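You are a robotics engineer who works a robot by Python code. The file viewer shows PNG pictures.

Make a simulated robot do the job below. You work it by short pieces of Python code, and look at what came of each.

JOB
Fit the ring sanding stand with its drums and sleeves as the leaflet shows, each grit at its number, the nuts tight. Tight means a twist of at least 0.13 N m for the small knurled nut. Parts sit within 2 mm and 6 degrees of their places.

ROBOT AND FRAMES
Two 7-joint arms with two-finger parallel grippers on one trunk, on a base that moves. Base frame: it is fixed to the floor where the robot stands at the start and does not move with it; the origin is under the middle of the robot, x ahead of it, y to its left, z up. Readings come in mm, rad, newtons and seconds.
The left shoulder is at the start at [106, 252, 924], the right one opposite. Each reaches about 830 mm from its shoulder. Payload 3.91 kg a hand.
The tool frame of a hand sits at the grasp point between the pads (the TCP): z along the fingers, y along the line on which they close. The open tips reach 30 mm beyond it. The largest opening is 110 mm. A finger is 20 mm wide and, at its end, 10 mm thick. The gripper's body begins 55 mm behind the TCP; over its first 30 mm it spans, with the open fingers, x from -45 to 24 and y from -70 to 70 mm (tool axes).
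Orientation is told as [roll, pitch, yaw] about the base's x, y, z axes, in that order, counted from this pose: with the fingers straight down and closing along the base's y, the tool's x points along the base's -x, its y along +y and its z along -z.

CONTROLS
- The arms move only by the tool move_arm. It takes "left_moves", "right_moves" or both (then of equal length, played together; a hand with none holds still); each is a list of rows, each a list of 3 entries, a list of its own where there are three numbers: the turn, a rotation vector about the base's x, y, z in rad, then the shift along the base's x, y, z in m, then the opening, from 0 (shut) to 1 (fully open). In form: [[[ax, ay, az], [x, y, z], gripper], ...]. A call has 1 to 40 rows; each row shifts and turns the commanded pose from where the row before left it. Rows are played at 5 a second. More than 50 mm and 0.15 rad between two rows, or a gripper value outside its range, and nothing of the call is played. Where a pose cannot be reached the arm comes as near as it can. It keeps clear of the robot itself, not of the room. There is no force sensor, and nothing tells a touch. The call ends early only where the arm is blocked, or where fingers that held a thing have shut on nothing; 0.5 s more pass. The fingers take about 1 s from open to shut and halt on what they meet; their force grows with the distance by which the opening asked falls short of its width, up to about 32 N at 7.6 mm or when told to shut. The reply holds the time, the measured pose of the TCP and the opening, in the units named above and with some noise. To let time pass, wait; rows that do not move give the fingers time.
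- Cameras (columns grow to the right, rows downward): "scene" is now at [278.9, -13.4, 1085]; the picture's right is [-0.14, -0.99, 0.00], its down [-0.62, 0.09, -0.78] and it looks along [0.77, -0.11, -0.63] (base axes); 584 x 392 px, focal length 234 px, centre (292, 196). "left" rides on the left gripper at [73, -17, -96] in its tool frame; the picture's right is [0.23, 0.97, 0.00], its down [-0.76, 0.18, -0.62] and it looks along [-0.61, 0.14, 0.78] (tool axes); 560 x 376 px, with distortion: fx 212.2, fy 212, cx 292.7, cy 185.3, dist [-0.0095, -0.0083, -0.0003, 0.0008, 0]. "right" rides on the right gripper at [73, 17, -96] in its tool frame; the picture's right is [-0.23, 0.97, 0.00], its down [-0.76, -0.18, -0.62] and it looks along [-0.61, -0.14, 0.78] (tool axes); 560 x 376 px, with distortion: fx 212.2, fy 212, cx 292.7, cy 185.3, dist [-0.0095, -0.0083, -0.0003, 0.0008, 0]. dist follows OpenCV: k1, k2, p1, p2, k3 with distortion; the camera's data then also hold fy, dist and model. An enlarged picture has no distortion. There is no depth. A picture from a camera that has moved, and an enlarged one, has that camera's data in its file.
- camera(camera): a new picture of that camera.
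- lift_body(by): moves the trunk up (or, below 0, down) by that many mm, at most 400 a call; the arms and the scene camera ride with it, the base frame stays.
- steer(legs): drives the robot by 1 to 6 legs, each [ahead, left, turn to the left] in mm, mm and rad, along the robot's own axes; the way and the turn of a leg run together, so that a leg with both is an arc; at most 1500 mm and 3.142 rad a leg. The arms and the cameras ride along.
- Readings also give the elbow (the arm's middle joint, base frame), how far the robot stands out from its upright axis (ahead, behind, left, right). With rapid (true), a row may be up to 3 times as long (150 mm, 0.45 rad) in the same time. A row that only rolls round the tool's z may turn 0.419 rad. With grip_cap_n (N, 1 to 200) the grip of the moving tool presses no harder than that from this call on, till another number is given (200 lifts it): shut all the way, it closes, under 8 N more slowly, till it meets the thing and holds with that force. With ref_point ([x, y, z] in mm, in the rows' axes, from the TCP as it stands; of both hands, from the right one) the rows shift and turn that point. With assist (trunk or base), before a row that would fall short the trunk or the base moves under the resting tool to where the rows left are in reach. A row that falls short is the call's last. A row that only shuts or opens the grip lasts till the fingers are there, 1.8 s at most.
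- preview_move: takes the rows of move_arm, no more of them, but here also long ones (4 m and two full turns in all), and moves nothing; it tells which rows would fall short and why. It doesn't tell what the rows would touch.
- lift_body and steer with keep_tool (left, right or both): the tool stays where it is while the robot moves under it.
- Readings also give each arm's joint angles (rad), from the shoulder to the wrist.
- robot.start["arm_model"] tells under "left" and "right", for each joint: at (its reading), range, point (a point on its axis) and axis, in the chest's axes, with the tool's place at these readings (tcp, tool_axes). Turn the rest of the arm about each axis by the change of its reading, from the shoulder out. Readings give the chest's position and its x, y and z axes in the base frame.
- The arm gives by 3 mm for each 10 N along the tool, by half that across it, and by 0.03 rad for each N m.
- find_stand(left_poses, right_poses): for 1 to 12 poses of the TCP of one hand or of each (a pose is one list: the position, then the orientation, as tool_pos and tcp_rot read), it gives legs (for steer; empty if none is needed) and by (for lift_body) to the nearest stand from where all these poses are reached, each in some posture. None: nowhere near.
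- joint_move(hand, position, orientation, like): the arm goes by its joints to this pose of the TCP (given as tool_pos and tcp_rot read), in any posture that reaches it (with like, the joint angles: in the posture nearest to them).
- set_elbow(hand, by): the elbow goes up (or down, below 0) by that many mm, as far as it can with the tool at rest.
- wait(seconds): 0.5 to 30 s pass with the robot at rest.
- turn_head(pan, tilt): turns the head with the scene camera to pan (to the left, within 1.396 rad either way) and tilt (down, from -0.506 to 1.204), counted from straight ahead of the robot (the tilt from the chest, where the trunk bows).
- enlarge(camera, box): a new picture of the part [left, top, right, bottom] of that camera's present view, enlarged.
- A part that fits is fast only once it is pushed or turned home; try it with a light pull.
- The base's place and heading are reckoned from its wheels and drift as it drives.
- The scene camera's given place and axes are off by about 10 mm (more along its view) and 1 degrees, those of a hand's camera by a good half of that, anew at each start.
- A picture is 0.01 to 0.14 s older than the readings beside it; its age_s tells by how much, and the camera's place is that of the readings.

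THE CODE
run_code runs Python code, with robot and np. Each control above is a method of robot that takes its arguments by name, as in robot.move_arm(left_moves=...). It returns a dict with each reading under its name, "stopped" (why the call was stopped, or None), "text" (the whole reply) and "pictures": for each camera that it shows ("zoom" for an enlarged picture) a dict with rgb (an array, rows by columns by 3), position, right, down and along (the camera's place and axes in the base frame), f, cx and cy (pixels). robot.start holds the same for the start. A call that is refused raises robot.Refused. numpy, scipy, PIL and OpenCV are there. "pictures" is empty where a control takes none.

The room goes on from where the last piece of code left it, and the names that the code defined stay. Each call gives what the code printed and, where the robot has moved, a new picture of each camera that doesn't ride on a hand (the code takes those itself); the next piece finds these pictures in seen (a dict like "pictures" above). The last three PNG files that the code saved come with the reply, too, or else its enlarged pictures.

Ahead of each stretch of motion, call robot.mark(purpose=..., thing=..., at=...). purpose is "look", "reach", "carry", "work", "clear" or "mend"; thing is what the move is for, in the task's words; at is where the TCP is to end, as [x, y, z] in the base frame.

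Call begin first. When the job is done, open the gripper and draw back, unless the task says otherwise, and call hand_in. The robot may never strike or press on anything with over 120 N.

Request:
begin()

```text
The code runs in /workdir/runs/start0.
t: 0.0
left_tool_pos: [575.1, 134.5, 1043.3]
left_tcp_rot: [0.001, -0.001, -0.001]
left_gripper_width: 110.2
left_joint angles: [2.806, 0.33, -1.487, 1.121, 1.95, -2.011, 0.899]
left_elbow: [382.7, 329.7, 1094.4]
right_tool_pos: [453.7, -357.6, 1046.9]
right_tcp_rot: [0.0, 0.0, 0.001]
right_gripper_width: 110.0
right_joint angles: [0.454, 2.311, 0.684, 1.649, 2.332, -1.787, 0.517]
right_elbow: [184.3, -486.1, 1149.1]
trunk travel left (down, up): [-185.0, 330.0]
robot x, y, heading: [-0.1, -1.9, 0.003]
stands out: [627.0, 324.0, 403.0, 565.0]
chest position: [90.4, 0.0, 935.6]
chest axes: [[0.7674, 0.0, -0.6412], [0.0, 1.0, 0.0], [0.6412, 0.0, 0.7674]]
head pan, tilt: [-0.138, 0.677]
at 0 s; pictures: scene
```

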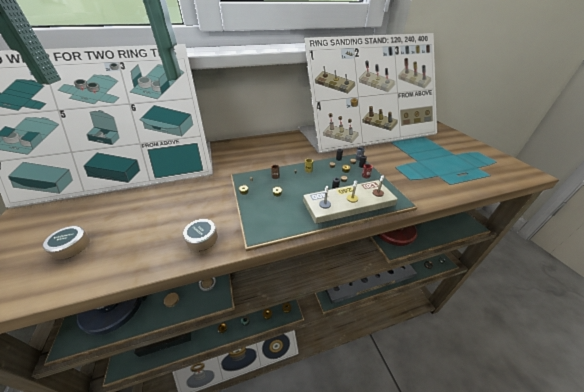

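```python
from PIL import Image
def zoom(cam, box, name):
    r = robot.enlarge(camera=cam, box=box)
    p = r['pictures']['zoom']
    Image.fromarray(p['rgb']).save(name)
    return p
z1=zoom('scene',[295,25,455,160],'z1.png')
z2=zoom('scene',[225,135,425,255],'z2.png')
print(z1['rgb'].shape, {k:v for k,v in z1.items() if k!='rgb'})
print(robot.start.keys())
print(robot.start['arm_model'])
```

```text
(392, 584, 3) {'position': array([ 278.9,  -13.4, 1085. ]), 'right': array([-0.1368, -0.9906,  0.    ]), 'down': array([-0.6205,  0.0857, -0.7795]), 'along': array([ 0.7722, -0.1067, -0.6264]), 'f': 678.2, 'cx': 51.0, 'cy': 496.5, 'age_s': 0.05}
dict_keys(['stopped', 'text', 't', 'left_tool_pos', 'left_tcp_rot', 'left_gripper_width', 'left_joint angles', 'left_elbow', 'right_tool_pos', 'right_tcp_rot', 'right_gripper_width', 'right_joint angles', 'right_elbow', 'trunk travel left (down, up)', 'robot x, y, heading', 'stands out', 'chest position', 'chest axes', 'head pan, tilt', 'pictures', 'arm_model'])
{'left': {'at': [2.80631, 0.32952, -1.4872, 1.12068, 1.94918, -2.0101, 0.89937], 'range': [[-1.15192, 2.96706], [-0.40143, 2.56563], [-2.56563, 2.56563], [0.03491, 2.51327], [-2.86234, 2.86234], [-2.00713, 2.00713], [-3.00197, 3.00197]], 'point': [[20.0, 182.0, 0.0], [20.0, 252.0, 0.0], [51.1, 284.3, 89.2], [124.4, 331.4, 307.3], [148.2, 282.8, 394.7], [181.7, 134.9, 538.4], [216.9, 134.9, 496.1]], 'axis': [[0.0, -1.0, 0.0], [-0.9443, 0.0, 0.3291], [-0.3114, -0.3235, -0.8935], [0.9499, -0.079, -0.3024], [-0.16, 0.7082, -0.6876], [-0.6005, -0.6227, -0.5016], [-0.641, -0.0001, 0.7675]], 'slides': [False, False, False, False, False, False, False], 'tcp': [303.5, 134.9, 392.5], 'tool_axes': [[-0.7675, -0.0007, -0.641], [-0.0006, 1.0, -0.0004], [0.641, 0.0001, -0.7675]]}, 'right':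 {'at': [0.45396, 2.31134, 0.68469, 1.64934, 2.33211, -1.78704, 0.51749], 'range': [[-1.15192, 2.96706], [-0.40143, 2.56563], [-2.56563, 2.56563], [0.03491, 2.51327], [-2.86234, 2.86234], [-2.00713, 2.00713], [-3.00197, 3.00197]], 'point': [[20.0, -182.0, 0.0], [20.0, -252.0, 0.0], [-9.5, -325.7, 60.5], [-63.7, -484.8, 224.6], [-21.0, -458.4, 314.2], [86.2, -357.5, 462.4], [121.5, -357.5, 420.2]], 'axis': [[0.0, -1.0, 0.0], [-0.8987, 0.0, -0.4385], [-0.2959, -0.7381, 0.6064], [-0.8191, 0.5226, 0.2365], [0.5132, 0.4832, 0.7093], [0.3795, -0.869, 0.3175], [0.6418, 0.0001, -0.7669]], 'slides': [False, False, False, False, False, False, False], 'tcp': [208.2, -357.5, 316.7], 'tool_axes': [[-0.7669, -0.0001, -0.6418], [-0.0001, 1.0, 0.0], [0.6418, 0.0001, -0.7669]]}}
at 0 s; pictures: z1.png, z2.png
```

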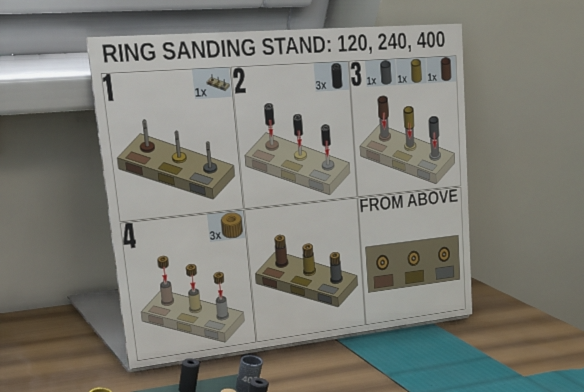

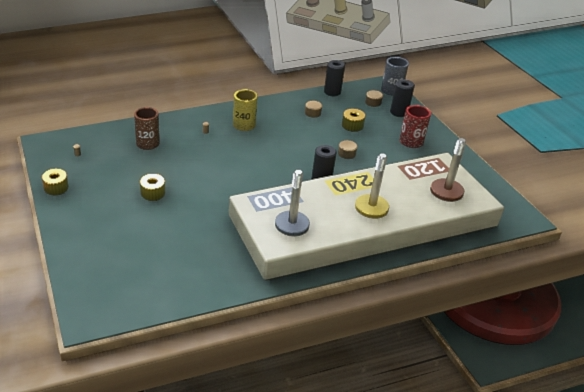

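```python
z3=zoom('scene',[300,135,398,200],'z1.png')
z4=zoom('scene',[300,165,398,230],'z2.png')
z5=zoom('scene',[228,145,326,210],'z3.png')
```

```text
at 0 s; pictures: z1.png, z2.png, z3.png
```

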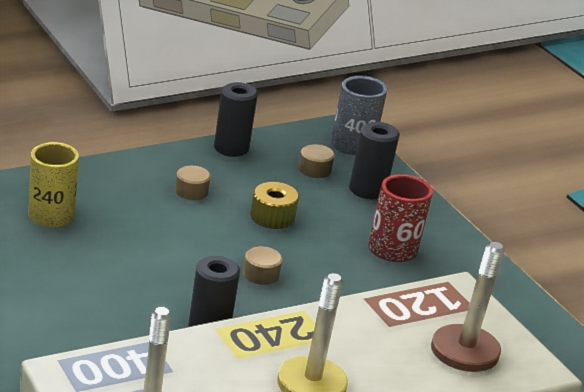

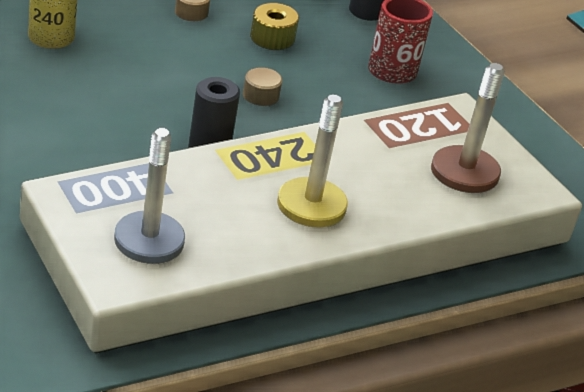

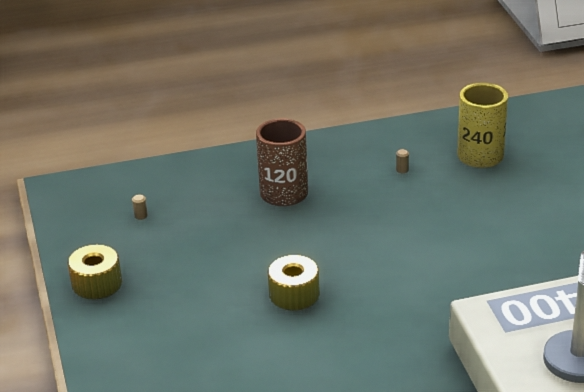

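```python
zoom('scene',[305,40,375,100],'z1.png')
zoom('scene',[365,40,440,100],'z2.png')
zoom('scene',[310,90,440,150],'z3.png')
```

```text
at 0 s; pictures: z1.png, z2.png, z3.png
```

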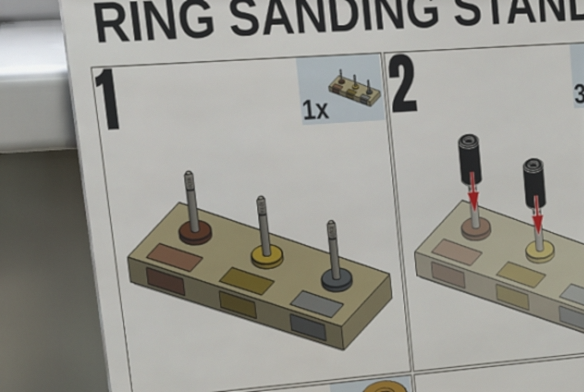

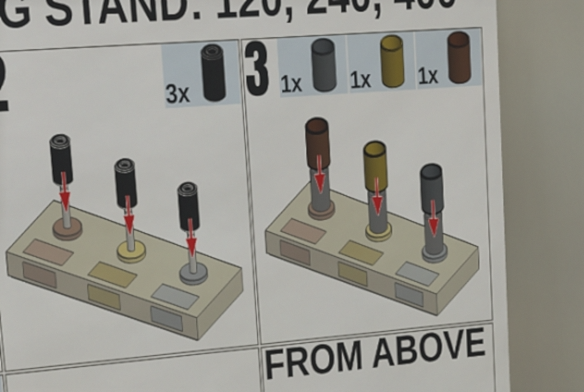

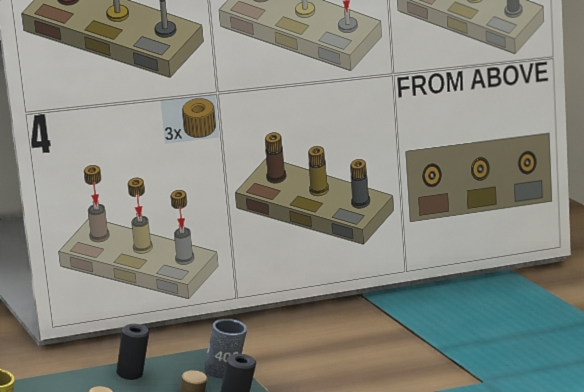

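```python
def cam(c, name=None):
    p = robot.camera(camera=c)['pictures'][c]
    if name: Image.fromarray(p['rgb']).save(name)
    return p
pl=cam('left','l.png'); pr=cam('right','r.png'); ps=cam('scene','s.png')
for p in (pl,pr,ps): print({k:v for k,v in p.items() if k!='rgb'})
```

```text
{'position': array([ 503.9,  118.6, 1138.9]), 'right': array([-2.278e-01,  9.737e-01, -9.000e-04]), 'down': array([0.7611, 0.1787, 0.6235]), 'along': array([ 0.6072,  0.1413, -0.7819]), 'f': 212.2, 'cx': 292.7, 'cy': 185.3, 'fy': 212.0, 'dist': array([-0.0095, -0.0083, -0.0003,  0.0008,  0.    ]), 'model': 'radial', 'age_s': 0.026}
{'position': array([ 379.6, -341.3, 1142.6]), 'right': array([2.256e-01, 9.743e-01, 6.000e-04]), 'down': array([ 0.7617, -0.1767,  0.6235]), 'along': array([ 0.6075, -0.1402, -0.7819]), 'f': 212.2, 'cx': 292.7, 'cy': 185.3, 'fy': 212.0, 'dist': array([-0.0095, -0.0083, -0.0003,  0.0008,  0.    ]), 'model': 'radial', 'age_s': 0.03}
{'position': array([ 278.9,  -13.4, 1085. ]), 'right': array([-0.1368, -0.9906,  0.    ]), 'down': array([-0.6205,  0.0857, -0.7795]), 'along': array([ 0.7722, -0.1067, -0.6264]), 'f': 233.6, 'cx': 292.0, 'cy': 196.0, 'age_s': 0.05}
at 0 s; pictures: l.png, r.png, s.png
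```

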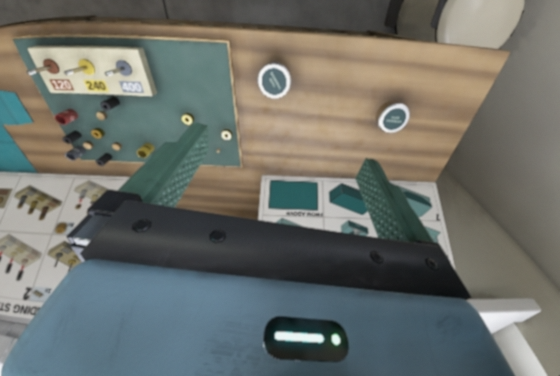

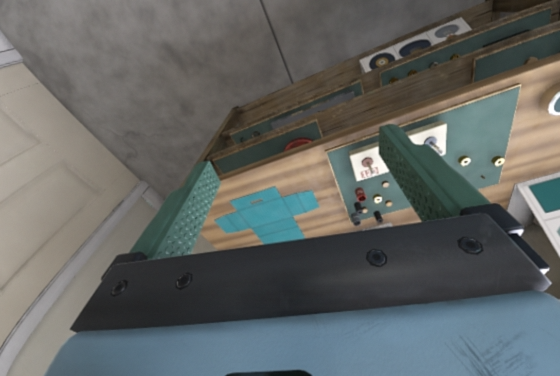

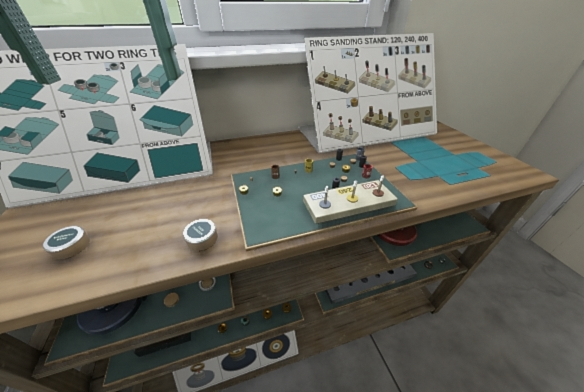

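```python
zl1=zoom('left',[20,30,160,124],'z1.png')
zl2=zoom('left',[40,85,180,179],'z2.png')
zl3=zoom('left',[130,80,270,174],'z3.png')
for p in (zl1,zl2,zl3): print({k:v for k,v in p.items() if k!='rgb'}, p['rgb'].shape)
```

```text
{'position': array([ 503.9,  118.6, 1138.9]), 'right': array([-2.278e-01,  9.737e-01, -9.000e-04]), 'down': array([0.7611, 0.1787, 0.6235]), 'along': array([ 0.6072,  0.1413, -0.7819]), 'f': 723.9, 'cx': 1016.2, 'cy': 581.9, 'age_s': 0.026} (375, 560, 3)
{'position': array([ 503.9,  118.6, 1138.9]), 'right': array([-2.278e-01,  9.737e-01, -9.000e-04]), 'down': array([0.7611, 0.1787, 0.6235]), 'along': array([ 0.6072,  0.1413, -0.7819]), 'f': 781.6, 'cx': 977.0, 'cy': 392.9, 'age_s': 0.026} (375, 560, 3)
{'position': array([ 503.9,  118.6, 1138.9]), 'right': array([-2.278e-01,  9.737e-01, -9.000e-04]), 'down': array([0.7611, 0.1787, 0.6235]), 'along': array([ 0.6072,  0.1413, -0.7819]), 'f': 832.7, 'cx': 649.1, 'cy': 419.6, 'age_s': 0.026} (375, 560, 3)
at 0 s; pictures: z1.png, z2.png, z3.png
```

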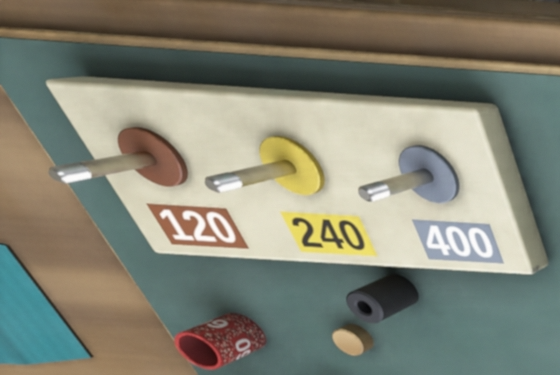

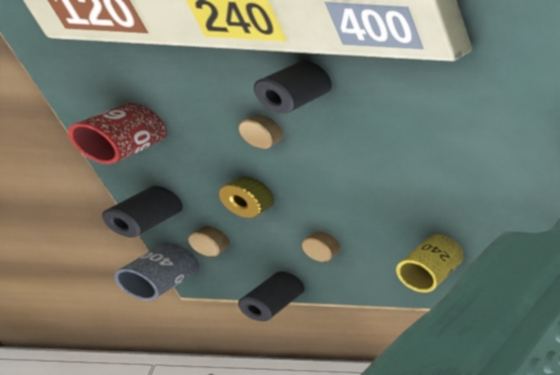

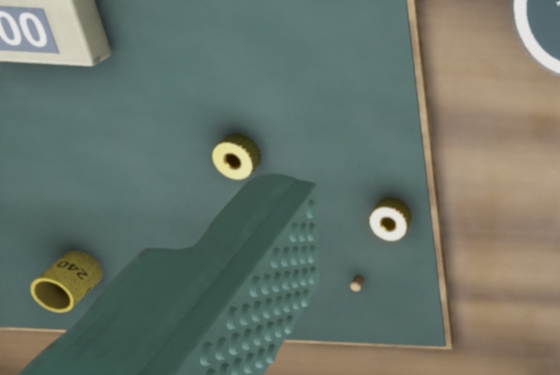

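```python
zr1=zoom('right',[325,135,465,229],'z1.png')
zr2=zoom('right',[400,100,540,194],'z2.png')
for p in (zr1,zr2): print({k:v for k,v in p.items() if k!='rgb'}, p['rgb'].shape)
```

```text
{'position': array([ 379.6, -341.3, 1142.6]), 'right': array([2.256e-01, 9.743e-01, 6.000e-04]), 'down': array([ 0.7617, -0.1767,  0.6235]), 'along': array([ 0.6075, -0.1402, -0.7819]), 'f': 838.2, 'cx': -127.5, 'cy': 200.7, 'age_s': 0.03} (375, 560, 3)
{'position': array([ 379.6, -341.3, 1142.6]), 'right': array([2.256e-01, 9.743e-01, 6.000e-04]), 'down': array([ 0.7617, -0.1767,  0.6235]), 'along': array([ 0.6075, -0.1402, -0.7819]), 'f': 799.5, 'cx': -405.1, 'cy': 337.2, 'age_s': 0.03} (375, 560, 3)
at 0 s; pictures: z1.png, z2.png
```

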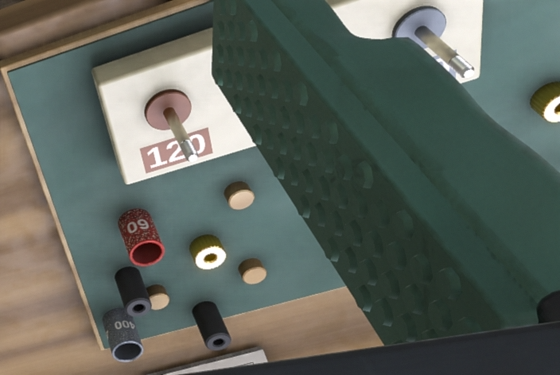

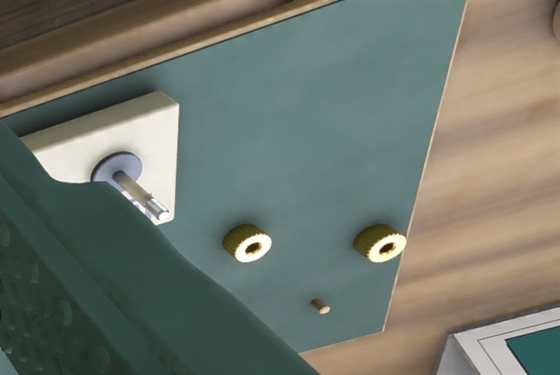

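```python
import cv2
from scipy.spatial.transform import Rotation as Rot
from scipy.optimize import least_squares
np.set_printoptions(precision=2, suppress=True, linewidth=150)
def ray(p,u,v):
    if 'dist' in p and p.get('dist') is not None:
        K=np.array([[p['f'],0,p['cx']],[0,p['fy'],p['cy']],[0,0,1]])
        x,y=cv2.undistortPoints(np.array([[[u,v]]],float),K,np.array(p['dist'])).ravel()
    else:
        x=(u-p['cx'])/p['f']; y=(v-p['cy'])/p['f']
    d=x*p['right']+y*p['down']+p['along']
    return np.array(p['position'],float), d/np.linalg.norm(d)
def tri(obs):
    A=np.zeros((3,3));b=np.zeros(3);rs=[ray(*o) for o in obs]
    for o,d in rs:
        M=np.eye(3)-np.outer(d,d);A+=M;b+=M@o
    X=np.linalg.solve(A,b)
    return X,[float(np.linalg.norm(np.cross(X-o,d))) for o,d in rs]
def onz(p,u,v,z):
    o,d=ray(p,u,v);return o+d*(z-o[2])/d[2]
def proj(p,X):
    X=np.atleast_2d(X)-p['position']
    x=X@p['right']/(X@p['along']);y=X@p['down']/(X@p['along'])
    if 'dist' in p:
        k1,k2,p1,p2,k3=p['dist'];r2=x*x+y*y
        xd=x*(1+k1*r2+k2*r2*r2)+2*p1*x*y+p2*(r2+2*x*x)
        yd=y*(1+k1*r2+k2*r2*r2)+p1*(r2+2*y*y)+2*p2*x*y
        return np.stack([xd*p['f']+p['cx'],yd*p['fy']+p['cy']],-1).squeeze()
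    return np.stack([x*p['f']+p['cx'],y*p['f']+p['cy']],-1).squeeze()
OBS={
'drumA':[(z3,238,91),(zl2,255,309),(zr1,217,341)],
'drumB':[(z3,380,131),(zl2,122,221),(zr1,137,305)],
'drumC':[(z3,217.5,267.5),(zl2,273,96)],
's400':[(z3,362.5,86.5),(zl2,136,284),(zr1,127,350)],
's60':[(z3,407,187),(zl2,95,144),(zr1,146,252)],
's240':[(z3,54,154),(zl2,417,275)],
'nut3':[(z3,275,194),(zl2,240,201),(zr1,210,257)],
'nut2':[(z5,293,269),(zl3,232,160),(zr2,253,247)],
'nut1':[(z5,93,259),(zl3,388,223),(zr2,387,247)],
'p120':[(z4,494,67),(zl1,55,174),(zr1,191,158)],
'p240':[(z4,333,98),(zl1,209,183)],
'p400':[(z4,162,132),(zl1,363,194),(zr2,164,216)],
'f120':[(z4,466,164),(zl1,151,157),(zr1,168,110)],
'f240':[(z4,313,198),(zl1,290,166)],
'f400':[(z4,149.5,233),(zl1,427,174),(zr2,117,171)],
'peg1':[(z5,139,198),(zl3,356,286),(zr2,325,309)],
'plugA':[(z3,193,176),(zl2,318,248),(zr1,254,273)],
'plugC':[(z3,263,258),(zl2,257,133),(zr1,240,198)],
'matFL':[(z5,19,180),(zl3,451,348),(zr2,384,331)],
}
for k,o in OBS.items():
    X,e=tri(o);print(k,X,np.array(e))
```

```text
drumA [ 820.62 -216.8   782.29] [6.78 6.95 1.69]
drumB [ 777.5  -265.68  781.84] [7.31 6.91 1.49]
drumC [ 688.56 -166.79  784.81] [4.72 4.72]
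s400 [ 816.81 -273.29  782.46] [6.94 6.71 1.49]
s60 [ 734.31 -259.76  781.77] [6.54 5.96 1.17]
s240 [ 768.53 -119.63  790.62] [5.3 5.3]
nut3 [ 763.18 -217.44  764.64] [5.77 5.83 1.09]
nut2 [692.57 -37.5  766.12] [3.79 3.8  2.01]
nut1 [708.1   35.03 766.9 ] [4.18 3.9  2.93]
p120 [ 642.64 -245.58  816.77] [5.72 5.26 0.72]
p240 [ 632.2  -185.38  818.  ] [4.75 4.75]
p400 [ 622.21 -125.85  817.84] [4.06 3.8  0.55]
f120 [ 642.22 -245.34  775.69] [5.63 4.91 1.16]
f240 [ 633.05 -186.32  775.24] [4.32 4.32]
f400 [ 621.53 -126.04  775.79] [3.8  3.   1.52]
peg1 [750.19  18.61 763.68] [4.7  4.99 3.05]
plugA [ 786.9  -188.77  761.17] [6.11 6.23 1.49]
plugC [ 723.74 -200.05  760.39] [5.44 5.36 1.02]
matFL [785.18  68.8  754.16] [4.94 5.57 3.78]
at 0 s; pictures: none, as the robot has not moved
```

```python
for nm,(u,v) in {'edgeL':(0,325),'edgeM':(240,262),'edgeR':(557,181),'leafL':(317,153),'leafR':(438,133),'leaf2L':(3,208),'leaf2R':(213,175),'matNL':(246,247),'matNR':(416,208),'tin1':(199,232)}.items():
    print(nm,onz(ps,u,v,750))
print('s120',onz(z5,282,131,785),onz(z5,483,94.5,785), onz(z3,316,155,761),onz(z3,193,176,761))
P=[[820,-217,795,0,0,0],[777,-266,795,0,0,0],[689,-167,795,0,0,0],[817,-273,795,0,0,0],[768,-120,795,0,0,0],[755,-40,795,0,0,0],[708,35,785,0,0,0],[642,-245,880,0,0,0],[622,-126,880,0,0,0],[622,-126,820,0,0,0],[820,-217,880,0,0,0]]
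r=robot.find_stand(right_poses=P);print(r['text'])
for i in range(5):
    r=robot.camera(camera='right');print(r['text'][:600] if i==0 else r['pictures']['right']['position'])
```

```text
edgeL [469.26 360.28 750.  ]
edgeM [527.13  41.21 750.  ]
edgeR [ 660.7 -731.8  750. ]
leafL [ 883.66 -171.9   750.  ]
leafR [ 966.36 -616.26  750.  ]
leaf2L [736.11 551.21 750.  ]
leaf2R [805.34 119.44 750.  ]
matNL [558.    31.63 750.  ]
matNR [ 614.54 -329.14  750.  ]
tin1 [606.95 121.62 750.  ]
s120 [767.33 -39.94 785.  ] [ 784.93 -126.85  785.  ] [ 808.19 -254.67  761.  ] [ 797.92 -193.87  761.  ]
legs: [[225.0, 0.0, 0.0]]
by: 0.0
taken
[ 379.6 -341.3 1142.6]
[ 379.6 -341.3 1142.6]
[ 379.6 -341.3 1142.6]
[ 379.6 -341.3 1142.6]
at 0 s; pictures: scene
```

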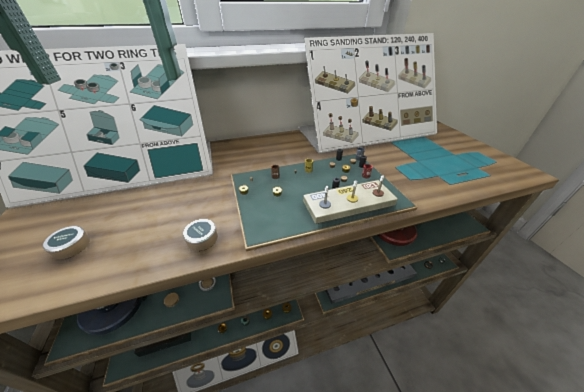

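```python
robot.mark(purpose='look', thing='ring sanding stand and the room before the bench', at=[453.7,-357.6,1046.9])
r=robot.turn_head(pan=-0.45, tilt=1.05)
print(r['text'])
ps2=cam('scene')
```

```text
t: 1.2
left_tool_pos: [575.1, 134.5, 1043.3]
left_tcp_rot: [0.001, -0.001, -0.001]
left_gripper_width: 110.2
left_joint angles: [2.806, 0.33, -1.487, 1.121, 1.95, -2.011, 0.899]
left_elbow: [382.7, 329.7, 1094.4]
right_tool_pos: [453.7, -357.6, 1046.9]
right_tcp_rot: [0.0, 0.0, 0.001]
right_gripper_width: 110.0
right_joint angles: [0.454, 2.311, 0.684, 1.649, 2.332, -1.787, 0.517]
right_elbow: [184.3, -486.1, 1149.1]
trunk travel left (down, up): [-185.0, 330.0]
robot x, y, heading: [-0.1, -1.9, 0.003]
stands out: [627.0, 324.0, 403.0, 565.0]
chest position: [90.4, 0.0, 935.6]
chest axes: [[0.7674, 0.0, -0.6412], [0.0, 1.0, 0.0], [0.6412, 0.0, 0.7674]]
head pan, tilt: [-0.45, 1.052]
at 1 s; pictures: scene
```

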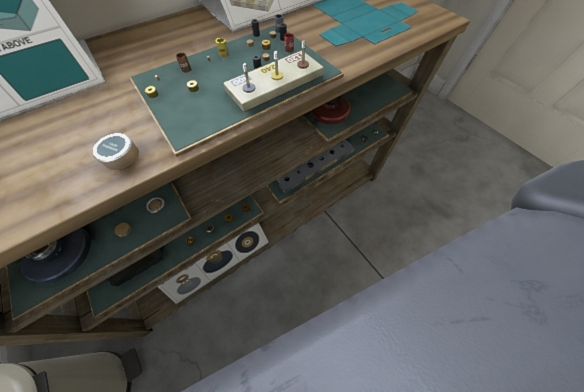

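```python
print({k:v for k,v in ps2.items() if k!='rgb'})
for nm,(u,v),z in [('pedal',(137,362),20),('bin',(125,360),30),('bin top',(60,365),300),('legL',(150,335),0),('legR',(374,182),0),('chest edge0',(380,279),0),('chest edge300',(380,279),300),('chest edge300b',(200,380),300),('chest edge900',(380,279),950),('shelf',(270,240),150)]:
    print(nm,onz(ps2,u,v,z))
print('bin from left cam', onz(pl,480,20,300), onz(pl,440,20,300),onz(pl,390,10,20))
AM=robot.start['arm_model']
def fk(hand,q,chest_p,chest_R):
    m=AM[hand];R=np.eye(3);t=np.zeros(3);pts=[]
    for i in range(7):
        a=np.array(m['axis'][i]);a=a/np.linalg.norm(a);p=np.array(m['point'][i])
        pts.append(chest_p+chest_R@(R@p+t))
        Ri=Rot.from_rotvec(a*(q[i]-m['at'][i])).as_matrix()
        t=R@(p-Ri@p)+t;R=R@Ri
    P=R@np.array(m['tcp'])+t;T=R@np.array(m['tool_axes']).T
    return chest_p+chest_R@P,chest_R@T,pts
R0=np.diag([-1.,1,-1])
def rpy2R(r): return Rot.from_euler('xyz',r).as_matrix()@R0
def R2rpy(R): return Rot.from_matrix(R@R0).as_euler('xyz')
cp=np.array(r['chest position']);cR=np.array(r['chest axes']).T
for h in ('left','right'):
    P,T,pts=fk(h,r[h+'_joint angles'],cp,cR);print(P,R2rpy(T),np.array(pts))
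def ik(hand,P,T,q0,cp,cR):
    rg=np.array(AM[hand]['range'])
    def f(q):
        p,t,_=fk(hand,q,cp,cR)
        return np.r_[(p-P),200*Rot.from_matrix(t@T.T).as_rotvec(),0.5*(q-q0)]
    s=least_squares(f,np.clip(q0,rg[:,0]+1e-3,rg[:,1]-1e-3),bounds=(rg[:,0],rg[:,1]))
    return s.x,np.linalg.norm(s.fun[:6])
q0=np.array(r['right_joint angles'])
PP=[[820,-217,795],[777,-266,795],[689,-167,795],[817,-273,795],[768,-120,795],[755,-40,795],[708,35,785],[642,-245,880],[622,-126,880],[622,-126,820],[820,-217,880]]
for dx,dy,th in [(150,0,0),(140,0,0.17),(170,0,0.17)]:
    Rz=Rot.from_euler('z',th).as_matrix();print(dx,dy,th)
    for P in PP:
        q,e=ik('right',np.array(P),rpy2R([0,0,0.17]),q0,Rz@cp+[dx,dy,0],Rz@cR);print(P,q,round(e,1))
```

```text
{'position': array([ 248.7,  -32.2, 1052.5]), 'right': array([-0.44, -0.9 ,  0.  ]), 'down': array([-0.78,  0.38, -0.5 ]), 'along': array([ 0.45, -0.22, -0.87]), 'f': 233.6, 'cx': 292.0, 'cy': 196.0, 'age_s': 0.031}
pedal [400.83 517.65  20.  ]
bin [424.32 550.36  30.  ]
bin top [440.93 551.37 300.  ]
legL [471.2  471.03   0.  ]
legR [ 675.42 -728.15    0.  ]
chest edge0 [ 253.02 -455.99    0.  ]
chest edge300 [ 251.79 -335.19  300.  ]
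chest edge300b [249.96 228.72 300.  ]
chest edge900 [249.12 -73.47 950.  ]
shelf [567.71 -88.45 150.  ]
bin from left cam [365.83 695.4  300.  ] [399.51 570.02 300.  ] [386.45 498.96  20.  ]
[ 574.77  135.1  1042.1 ] [0. 0. 0.] [[ 105.75  182.    922.78]
 [ 105.75  252.    922.78]
 [ 186.81  284.35  971.25]
 [ 382.92  331.56 1091.56]
 [ 457.24  282.97 1143.36]
 [ 575.11  135.1  1232.17]
 [ 574.93  135.1  1177.13]]
[ 453.31 -357.77 1045.02] [ 0. -0. -0.] [[ 105.75 -182.    922.78]
 [ 105.75 -252.    922.78]
 [ 121.89 -325.72  988.1 ]
 [ 185.51 -484.89 1148.71]
 [ 275.76 -458.58 1190.08]
 [ 453.15 -357.83 1235.06]
 [ 453.17 -357.81 1180.04]]
150 0 0
[820, -217, 795] [-0.76  2.57  1.57  1.29  1.64 -1.6   0.54] 17.4
[777, -266, 795] [-0.33  2.57  0.86  1.42  2.09 -1.29  0.43] 0.0
[689, -167, 795] [-0.34  2.57  1.05  1.8   1.97 -1.29  0.88] 0.0
[817, -273, 795] [-0.58  2.57  1.22  1.18  1.87 -1.5   0.38] 0.0
[768, -120, 795] [-0.75  2.57  1.57  1.59  1.66 -1.5   0.85] 39.3
[755, -40, 795] [-0.76  2.57  1.57  1.73  1.65 -1.34  0.99] 82.9
[708, 35, 785] [-0.79  2.57  1.57  1.9   1.62 -1.2   1.16] 118.9
[642, -245, 880] [ 0.12  2.45  0.73  1.93  2.23 -1.29  0.65] 0.0
[622, -126, 880] [-0.25  2.57  1.28  1.93  2.08 -1.47  1.08] 0.0
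[622, -126, 820] [-0.33  2.57  1.21  2.    1.97 -1.35  1.13] 0.0
[820, -217, 880] [-0.61  2.57  1.57  1.26  1.73 -1.68  0.53] 26.8
140 0 0.17
[820, -217, 795] [-0.26  2.54  0.67  1.35  2.2  -1.24  0.41] 0.0
[777, -266, 795] [-0.13  2.36  0.6   1.57  2.11 -1.23  0.44] 0.0
[689, -167, 795] [-0.04  2.46  0.65  1.94  2.09 -1.11  0.83] 0.0
[817, -273, 795] [-0.23  2.43  0.64  1.36  2.16 -1.26  0.33] 0.0
[768, -120, 795] [-0.33  2.57  0.93  1.56  2.04 -1.29  0.77] 0.0
[755, -40, 795] [-0.75  2.57  1.57  1.59  1.67 -1.58  1.02] 17.7
[708, 35, 785] [-0.77  2.57  1.57  1.79  1.66 -1.42  1.22] 55.3
[642, -245, 880] [ 0.3   2.2   0.58  2.05  2.13 -1.4   0.73] 0.0
[622, -126, 880] [ 0.19  2.52  0.73  2.06  2.29 -1.21  0.94] 0.0
[622, -126, 820] [ 0.08  2.52  0.7   2.14  2.16 -1.08  1.02] 0.0
[820, -217, 880] [-0.16  2.57  0.71  1.26  2.26 -1.42  0.37] 0.0
170 0 0.17
[820, -217, 795] [-0.19  2.48  0.65  1.51  2.16 -1.21  0.49] 0.0
[777, -266, 795] [-0.06  2.31  0.58  1.71  2.07 -1.22  0.52] 0.0
[689, -167, 795] [ 0.01  2.42  0.64  2.06  2.06 -1.1   0.91] 0.0
[817, -273, 795] [-0.15  2.37  0.61  1.52  2.12 -1.24  0.41] 0.0
[768, -120, 795] [-0.23  2.57  0.83  1.7   2.09 -1.2   0.82] 0.0
[755, -40, 795] [-0.74  2.57  1.57  1.67  1.69 -1.6   1.1 ] 8.5
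[708, 35, 785] [-0.76  2.57  1.57  1.87  1.67 -1.43  1.3 ] 50.2
[642, -245, 880] [ 0.37  2.15  0.57  2.15  2.13 -1.42  0.8 ] 0.0
[622, -126, 880] [ 0.25  2.5   0.73  2.16  2.31 -1.19  1.  ] 0.0
[622, -126, 820] [ 0.13  2.51  0.7   2.24  2.15 -1.06  1.09] 0.0
[820, -217, 880] [-0.08  2.51  0.69  1.42  2.24 -1.39  0.44] 0.0
at 1 s; pictures: none, as the robot has not moved
```

```python
ql0=np.array(r['left_joint angles'])
def toolR(zdir,ydir):
    z=np.array(zdir,float);z/=np.linalg.norm(z);y=np.array(ydir,float);y-=z*(y@z);y/=np.linalg.norm(y)
    return np.stack([np.cross(y,z),y,z],1)
ua=np.array([0.17,-0.985,0]);ub=np.array([0.985,0.17,0])
for dx,dy,th in [(110,50,0.3),(120,40,0.35),(120,90,0.25)]:
    Rz=Rot.from_euler('z',th).as_matrix();print(dx,dy,th)
    for P in PP:
        q,e=ik('right',np.array(P),rpy2R([0,0,0.17]),q0,Rz@cp+[dx,dy,0],Rz@cR);print(P,q,round(e,1))
    for s in (1,-1):
        print('left',ik('left',np.array([625,-90,785]),toolR(ua*0.7+[0,0,-0.7],s*ub),ql0,Rz@cp+[dx,dy,0],Rz@cR))
```

```text
110 50 0.3
[820, -217, 795] [-0.17  2.29  0.56  1.33  2.13 -1.29  0.3 ] 0.0
[777, -266, 795] [ 0.01  2.11  0.47  1.51  2.01 -1.32  0.32] 0.0
[689, -167, 795] [ 0.13  2.14  0.48  1.95  1.96 -1.26  0.74] 0.0
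[817, -273, 795] [-0.13  2.2   0.52  1.29  2.09 -1.33  0.2 ] 0.0
[768, -120, 795] [-0.11  2.38  0.59  1.61  2.12 -1.21  0.61] 0.0
[755, -40, 795] [-0.16  2.55  0.65  1.6   2.19 -1.16  0.74] 0.0
[708, 35, 785] [-0.35  2.57  0.99  1.7   1.99 -1.27  1.06] 0.0
[642, -245, 880] [ 0.52  1.82  0.47  2.01  1.92 -1.73  0.67] 0.0
[622, -126, 880] [ 0.35  2.2   0.56  2.11  2.14 -1.39  0.9 ] 0.0
[622, -126, 820] [ 0.24  2.16  0.52  2.18  2.01 -1.27  0.96] 0.0
[820, -217, 880] [-0.06  2.34  0.59  1.23  2.18 -1.48  0.26] 0.0
left (array([ 2.16, -0.22, -1.46,  1.32,  1.59, -0.9 , -0.23]), np.float64(0.002705605663150102))
left (array([ 2.24, -0.21, -1.55,  1.32,  1.7 , -0.82,  2.91]), np.float64(0.007021898399283119))
120 40 0.35
[820, -217, 795] [-0.08  2.2   0.51  1.44  2.07 -1.3   0.37] 0.0
[777, -266, 795] [ 0.13  2.01  0.41  1.61  1.94 -1.37  0.39] 0.0
[689, -167, 795] [ 0.22  2.04  0.44  2.03  1.91 -1.31  0.81] 0.0
[817, -273, 795] [-0.02  2.1   0.46  1.41  2.02 -1.34  0.27] 0.0
[768, -120, 795] [-0.04  2.31  0.55  1.7   2.08 -1.21  0.67] 0.0
[755, -40, 795] [-0.11  2.49  0.62  1.69  2.15 -1.15  0.8 ] 0.0
[708, 35, 785] [-0.23  2.57  0.83  1.78  2.06 -1.17  1.08] 0.0
[642, -245, 880] [ 0.51  1.65  0.62  2.08  1.86 -1.91  0.77] 0.0
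[622, -126, 880] [ 0.43  2.13  0.52  2.18  2.13 -1.43  0.97] 0.0
[622, -126, 820] [ 0.32  2.08  0.48  2.25  1.98 -1.32  1.03] 0.0
[820, -217, 880] [ 0.04  2.25  0.55  1.35  2.13 -1.48  0.33] 0.0
left (array([ 2.15, -0.25, -1.46,  1.33,  1.6 , -0.91, -0.24]), np.float64(0.002719845520967067))
left (array([ 2.27, -0.24, -1.58,  1.33,  1.76, -0.79,  2.88]), np.float64(0.007056425153609029))
120 90 0.25
[820, -217, 795] [-0.19  2.3   0.57  1.3   2.13 -1.3   0.23] 0.0
[777, -266, 795] [-0.01  2.12  0.48  1.47  2.02 -1.33  0.24] 0.0
[689, -167, 795] [ 0.14  2.11  0.47  1.94  1.95 -1.28  0.67] 0.0
[817, -273, 795] [-0.16  2.21  0.54  1.25  2.1  -1.33  0.12] 0.0
[768, -120, 795] [-0.11  2.36  0.59  1.61  2.11 -1.22  0.55] 0.0
[755, -40, 795] [-0.15  2.52  0.65  1.63  2.17 -1.16  0.7 ] 0.0
[708, 35, 785] [-0.27  2.57  0.89  1.75  2.03 -1.21  1.  ] 0.0
[642, -245, 880] [ 0.52  1.79  0.49  1.97  1.89 -1.76  0.59] 0.0
[622, -126, 880] [ 0.37  2.14  0.55  2.11  2.12 -1.43  0.83] 0.0
[622, -126, 820] [ 0.27  2.11  0.5   2.19  1.98 -1.31  0.89] 0.0
[820, -217, 880] [-0.08  2.34  0.6   1.2   2.18 -1.48  0.19] 0.0
left (array([ 2.18, -0.25, -1.49,  1.31,  1.55, -0.87, -0.13]), np.float64(0.002579964835938653))
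left (array([ 2.3 , -0.25, -1.62,  1.31,  1.72, -0.74,  3.  ]), np.float64(0.010159860561839712))
at 1 s; pictures: none, as the robot has not moved
```

```python
robot.mark(purpose='reach', thing='drums', at=[649,-158,1047])
r=robot.steer(legs=[[116,33,0.3]])
print(r['text'])
r=robot.turn_head(pan=-0.9, tilt=0.7)
print(r['text'])
pr1=cam('right','r.png'); pl1=cam('left','l.png')
print({k:v for k,v in pr1.items() if k!='rgb'})
```

```text
t: 3.0
left_tool_pos: [622.8, 341.2, 1043.4]
left_tcp_rot: [0.0, 0.001, 0.287]
left_gripper_width: 110.2
left_joint angles: [2.806, 0.33, -1.487, 1.121, 1.95, -2.011, 0.899]
left_elbow: [381.6, 474.4, 1095.2]
right_tool_pos: [644.9, -166.0, 1046.1]
right_tcp_rot: [0.0, 0.0, 0.286]
right_gripper_width: 110.0
right_joint angles: [0.454, 2.311, 0.684, 1.649, 2.332, -1.787, 0.517]
right_elbow: [424.5, -361.7, 1150.7]
trunk travel left (down, up): [-185.0, 330.0]
robot x, y, heading: [109.9, 51.0, 0.287]
stands out: [627.0, 324.0, 403.0, 565.0]
chest position: [196.0, 75.8, 937.3]
chest axes: [[0.736, 0.2166, -0.6414], [-0.2824, 0.9593, -0.0001], [0.6153, 0.1812, 0.7672]]
head pan, tilt: [-0.45, 1.052]
t: 4.3
left_tool_pos: [622.8, 341.3, 1043.6]
left_tcp_rot: [0.0, 0.0, 0.288]
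left_gripper_width: 110.2
left_joint angles: [2.806, 0.33, -1.487, 1.121, 1.95, -2.011, 0.899]
left_elbow: [381.6, 474.4, 1095.2]
right_tool_pos: [645.0, -165.9, 1046.2]
right_tcp_rot: [0.0, 0.0, 0.286]
right_gripper_width: 110.0
right_joint angles: [0.454, 2.311, 0.684, 1.649, 2.332, -1.787, 0.517]
right_elbow: [425.8, -361.0, 1148.5]
trunk travel left (down, up): [-185.0, 330.0]
robot x, y, heading: [110.2, 51.1, 0.287]
stands out: [627.0, 324.0, 403.0, 565.0]
chest position: [196.2, 75.8, 937.3]
chest axes: [[0.7361, 0.2169, -0.6412], [-0.2826, 0.9592, 0.0], [0.6151, 0.1812, 0.7674]]
head pan, tilt: [-0.901, 0.702]
{'position': array([ 569.7, -168.3, 1143.3]), 'right': array([-0.06,  1.  ,  0.  ]), 'down': array([0.78, 0.04, 0.62]), 'along': array([ 0.62,  0.04, -0.78]), 'f': 212.2, 'cx': 292.7, 'cy': 185.3, 'fy': 212.0, 'dist': array([-0.01, -0.01, -0.  ,  0.  ,  0.  ]), 'model': 'radial', 'age_s': 0.025}
at 4 s; pictures: scene, r.png, l.png
```

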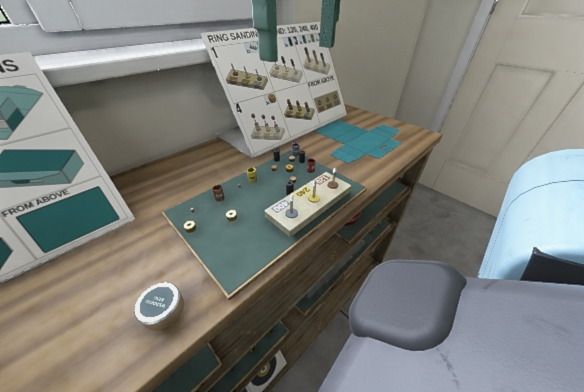

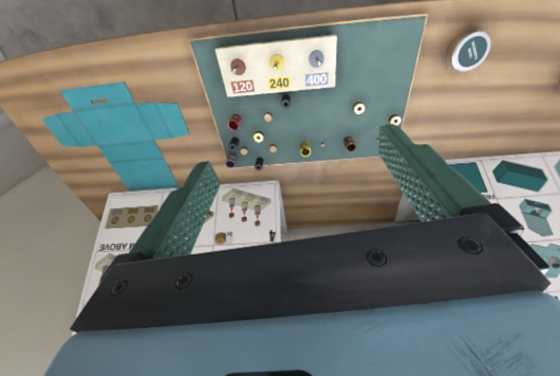

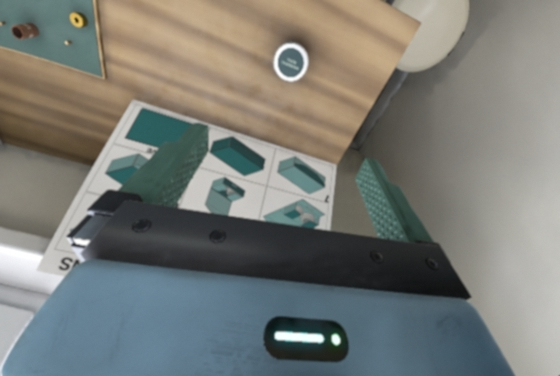

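```python
EST={k:tri(o)[0] for k,o in OBS.items()}
EST['s120']=np.array([757,-36,784.]);EST['plugB']=np.array([797,-249,761.]);EST['s240']=np.array([774,-122,784.])
del EST['matFL']
def snap(c,X,w=94,base=None):
    base=base or cam(c)
    H,W=base['rgb'].shape[:2]
    u,v=proj(base,X);h=w*H/W
    if not(0<u<W and 0<v<H): return None
    l=int(np.clip(u-w/2,0,W-w));t=int(np.clip(v-h/2,0,H-h-1))
    return robot.enlarge(camera=c,box=[l,t,l+int(w),t+int(round(h))])['pictures']['zoom']
def rectify(p,X,half=20,sc=6):
    n=int(2*half*sc);g=(np.arange(n)+0.5)/sc-half
    # picture: up = +x, right = -y
    gy,gx=np.meshgrid(-g,-g)
    P=np.stack([X[0]+gx.ravel(),X[1]+gy.ravel(),np.full(n*n,X[2])],1)
    uv=proj(p,P).reshape(n,n,2).astype(np.float32)
    return cv2.remap(p['rgb'],uv[...,0],uv[...,1],cv2.INTER_CUBIC)
def sheet(ims,name,cols=5,labels=None):
    h,w=ims[0].shape[:2];rows=(len(ims)+cols-1)//cols
    S=np.zeros((rows*h,cols*w,3),np.uint8)
    for i,im in enumerate(ims):
        im=im.copy()
        if labels: cv2.putText(im,labels[i],(3,14),0,0.5,(255,0,255),1)
        S[i//cols*h:i//cols*h+im.shape[0],i%cols*w:i%cols*w+im.shape[1]]=im[:h,:w]
    Image.fromarray(S).save(name)
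ST={}
def station(name,keys,c='right',w=94):
    base=cam(c);d={'base':base,'cam':c,'z':{}}
    for k in keys:
        p=snap(c,EST[k],w,base)
        if p is not None: d['z'][k]=p
    ST[name]=d;return d
d=station('s1',list(EST))
sheet([rectify(p,EST[k],22,5) for k,p in d['z'].items()],'a.png',5,list(d['z']))
zoom('right',[205,25,345,119],'z1.png');zoom('right',[215,85,365,185],'z2.png')
```

```text
at 4 s; pictures: a.png, z1.png, z2.png
```

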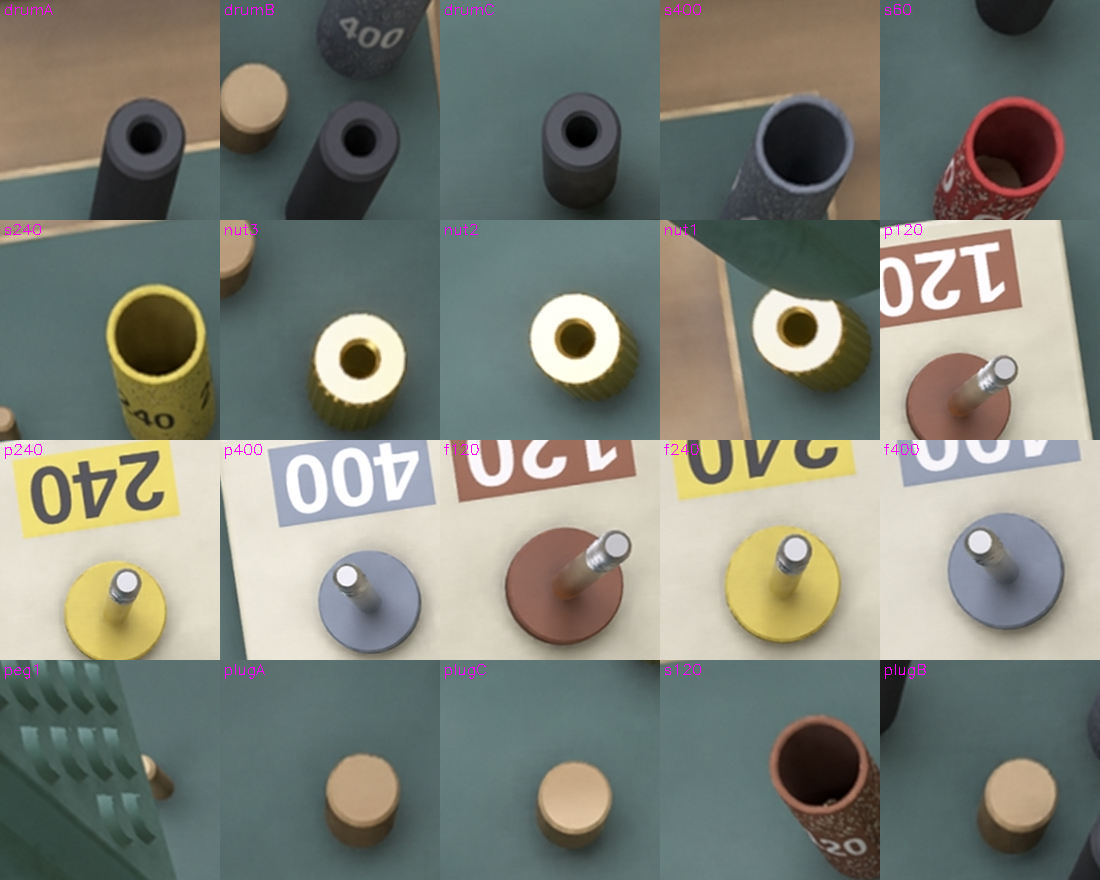

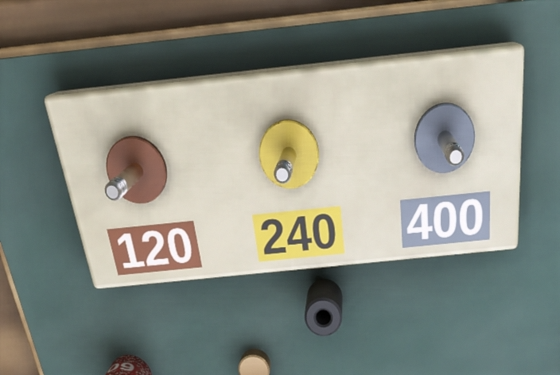

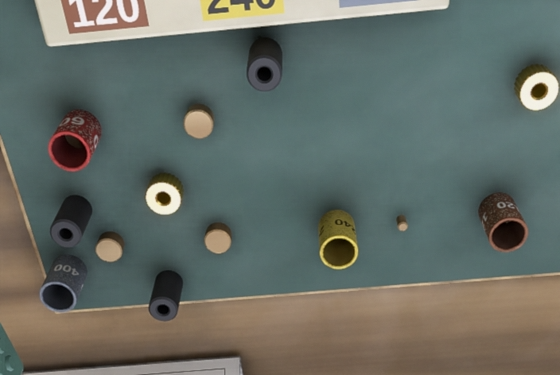

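```python
from scipy import ndimage as ndi
def kind(k):
    return 'drum' if k.startswith('drum') else 'plug' if k.startswith('plug') else 'nut' if k.startswith('nut') else 'peg' if k.startswith('peg') else k[0]
# radius, sign (+1 brighter outside, -1 brighter inside, 0 any)
RAD={'drum':(3.2,1),'s':(8.3,1),'nut':(4.1,0),'p':(2.1,0),'f':(11.5,0),'plug':(7.0,0)}
def fitc(p,X,rad,sign=0,search=10,half=22,sc=8,init=None,rtol=0.12):
    im=rectify(p,X,half,sc);f=ndi.gaussian_filter(np.log(im.astype(float)+12),(1.2,1.2,0))
    gy=ndi.sobel(f,0)*0;gx=gy.copy()
    for c in range(3): gy[...,c]=ndi.sobel(f[...,c],0);gx[...,c]=ndi.sobel(f[...,c],1)
    n=im.shape[0];th=np.linspace(0,2*np.pi,48,endpoint=False)
    c0=np.array([n/2-.5,n/2-.5]) if init is None else np.array(init,float)
    g=np.arange(-search*sc,search*sc+1,2);U,V=np.meshgrid(c0[0]+g,c0[1]+g);best=(-1,)
    for rr in rad*sc*np.linspace(1-rtol,1+rtol,7):
        S=0
        for t in th:
            u=np.clip(np.round(U+rr*np.cos(t)).astype(int),0,n-1);v=np.clip(np.round(V+rr*np.sin(t)).astype(int),0,n-1)
            d=gx[v,u]*np.cos(t)+gy[v,u]*np.sin(t)
            d=np.maximum(sign*d.mean(-1),0) if sign else np.abs(d).mean(-1)
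            S=S+np.sqrt(d)
        i=np.argmax(S)
        if S.flat[i]>best[0]: best=(S.flat[i],U.flat[i],V.flat[i],rr)
    x=np.array(best[1:]);th=np.linspace(0,2*np.pi,90,endpoint=False)
    for it in range(3):
        rs=x[2]+np.linspace(-1,1,33)*(0.45 if it==0 else 0.3)*sc
        u=x[0]+np.outer(np.cos(th),rs);v=x[1]+np.outer(np.sin(th),rs)
        d=np.stack([ndi.map_coordinates(gx[...,c],[v,u],order=3)*np.cos(th)[:,None]+ndi.map_coordinates(gy[...,c],[v,u],order=3)*np.sin(th)[:,None] for c in range(3)],-1)
        d=sign*d.mean(-1) if sign else np.abs(d).mean(-1)
        j=d.argmax(1);pu=u[np.arange(90),j];pv=v[np.arange(90),j]
        s=least_squares(lambda x:np.hypot(pu-x[0],pv-x[1])-x[2],x,loss='cauchy',f_scale=0.5);x=s.x
    P=np.array([X[0]-((x[1]+.5)/sc-half),X[1]-((x[0]+.5)/sc-half),X[2]])
    ov=im.copy();cv2.circle(ov,(int(x[0]*16),int(x[1]*16)),int(x[2]*16),(0,255,0),1,cv2.LINE_AA,4)
    m=13*sc;ov=cv2.getRectSubPix(ov,(2*m,2*m),(float(x[0]),float(x[1])))
    return P,x[2]/sc,float(np.median(np.abs(s.fun)))/sc,ov
def measure(name,keys=None,search=10,off=np.zeros(3),out='a.png',quiet=False):
    d=ST[name];d.setdefault('obs',{});ims=[];ks=[]
    for k in (keys or d['z']):
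        if kind(k) not in RAD or k not in d['z']: continue
        p=corr(d['z'][k],d['cam']);rad,sg=RAD[kind(k)]
        P,rr,e,ov=fitc(p,EST[k]+off,rad,sg,search)
        u,v=proj(p,P);d['obs'][k]=np.array([(u-p['cx'])/p['f'],(v-p['cy'])/p['f']])
        if not quiet: print(k,P,'d',(P-EST[k])[:2],'r %.2f e %.2f'%(rr,e))
        ims.append(ov);ks.append(k)
    sheet(ims,out,min(5,len(ims)),ks)
CAL={'right':np.zeros(6),'left':np.zeros(6),'scene':np.zeros(6)}
def camR(p):
    M=np.stack([p['right'],p['down'],p['along']],1);U,_,Vt=np.linalg.svd(M);return U@Vt
def corr(p,c,cal=None):
    x=CAL[c] if cal is None else cal;M=camR(p);q=dict(p)
    q['position']=p['position']+M@x[:3];M=M@Rot.from_rotvec(x[3:]).as_matrix()
    q['right'],q['down'],q['along']=M.T;return q
measure('s1',search=5,off=np.array([-5,-5,0]))
```

```text
drumA [ 815.   -223.95  782.29] d [-5.62 -7.14] r 3.05 e 0.02
drumB [ 771.32 -271.73  781.84] d [-6.18 -6.05] r 3.08 e 0.02
drumC [ 684.2  -173.09  784.81] d [-4.36 -6.3 ] r 3.07 e 0.02
s400 [ 809.91 -280.28  782.46] d [-6.9  -6.99] r 8.17 e 0.06
s60 [ 726.79 -264.72  781.77] d [-7.52 -4.95] r 8.23 e 0.04
s240 [ 773.01 -131.17  784.  ] d [-0.99 -9.17] r 8.09 e 0.02
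nut3 [ 756.83 -223.22  764.64] d [-6.36 -5.78] r 3.32 e 0.06
nut2 [690.91 -42.45 766.12] d [-1.66 -4.96] r 3.94 e 0.06
nut1 [708.28  29.09 766.9 ] d [ 0.18 -5.95] r 3.24 e 0.02
p120 [ 634.85 -248.56  816.77] d [-7.79 -2.97] r 2.05 e 0.00
p240 [ 625.78 -188.78  818.  ] d [-6.42 -3.4 ] r 2.06 e 0.02
p400 [ 616.95 -129.22  817.84] d [-5.26 -3.37] r 2.06 e 0.02
f120 [ 634.77 -248.05  775.69] d [-7.46 -2.71] r 11.66 e 0.09
f240 [ 626.28 -188.94  775.24] d [-6.77 -2.62] r 11.55 e 0.04
f400 [ 617.19 -129.23  775.79] d [-4.35 -3.19] r 11.70 e 0.04
plugA [ 782.7  -195.37  761.17] d [-4.2 -6.6] r 7.29 e 0.04
plugC [ 718.11 -205.02  760.39] d [-5.63 -4.96] r 7.31 e 0.02
s120 [757.08 -45.79 784.  ] d [ 0.08 -9.79] r 7.40 e 0.23
plugB [ 791.81 -255.24  761.  ] d [-5.19 -6.24] r 7.33 e 0.05
at 4 s; pictures: a.png
```

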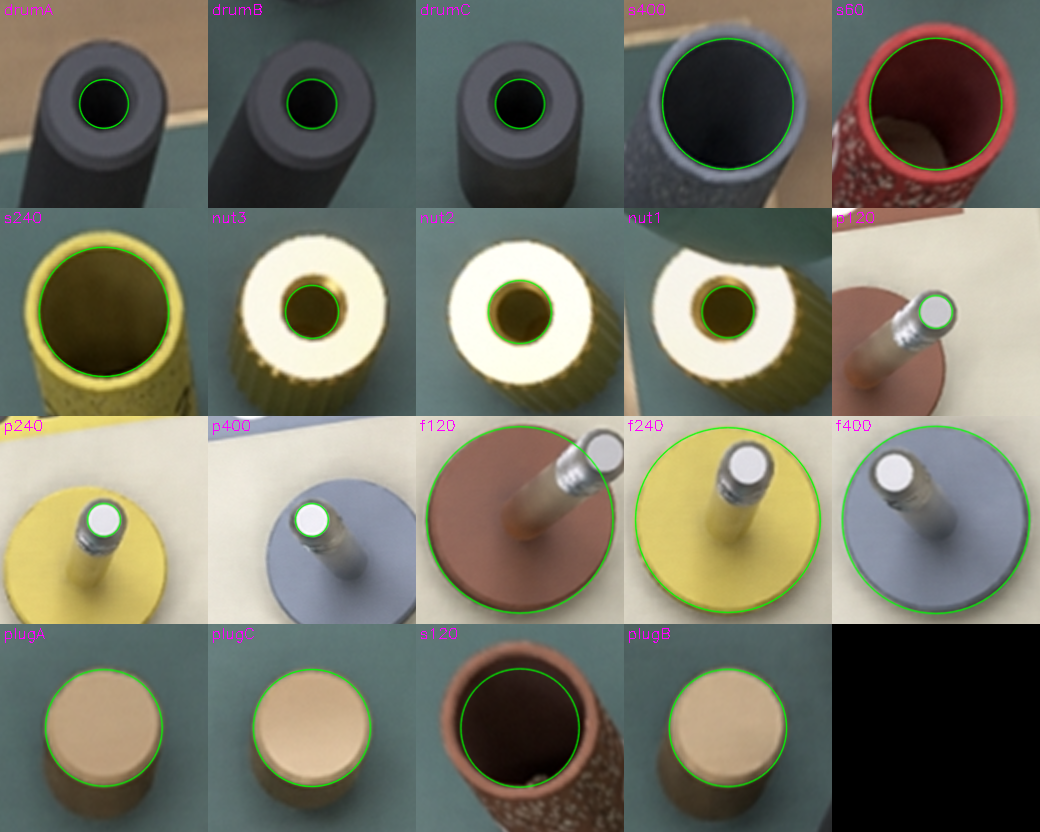

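```python
RAD['nut']=(8.9,-1)
EST['s120']=np.array([757,-47,784.]);
measure('s1',['s120'],search=4)
measure('s1',['nut1','nut2','nut3'],search=5,off=np.array([-3,-5,0]))
def Z(c,box): return robot.enlarge(camera=c,box=box)['pictures']['zoom']
fa0=Z('right',[150,150,244,213]);fb0=Z('right',[355,115,449,178])
def up(p,s=2): return cv2.resize(p['rgb'],None,fx=s,fy=s,interpolation=cv2.INTER_CUBIC)
Image.fromarray(up(fa0)).save('z1.png');Image.fromarray(up(fb0)).save('z2.png')
for p in (fa0,fb0): print(p['f'],p['cx'],p['cy'])
ST['s1']['fing']=(fa0,fb0,110.0)
d=station('sc1',[k for k in EST],c='scene',w=98)
```

```text
s120 [758.   -45.74 784.  ] d [1.   1.26] r 8.10 e 0.05
nut1 [708.64  29.53 766.9 ] d [ 0.54 -5.5 ] r 8.99 e 0.05
nut2 [690.78 -42.55 766.12] d [-1.78 -5.05] r 8.98 e 0.04
nut3 [ 757.34 -223.44  764.64] d [-5.85 -6.  ] r 9.06 e 0.03
1250.2 847.4 210.1
1247.4 -366.3 417.6
at 4 s; pictures: a.png, z1.png, z2.png
```

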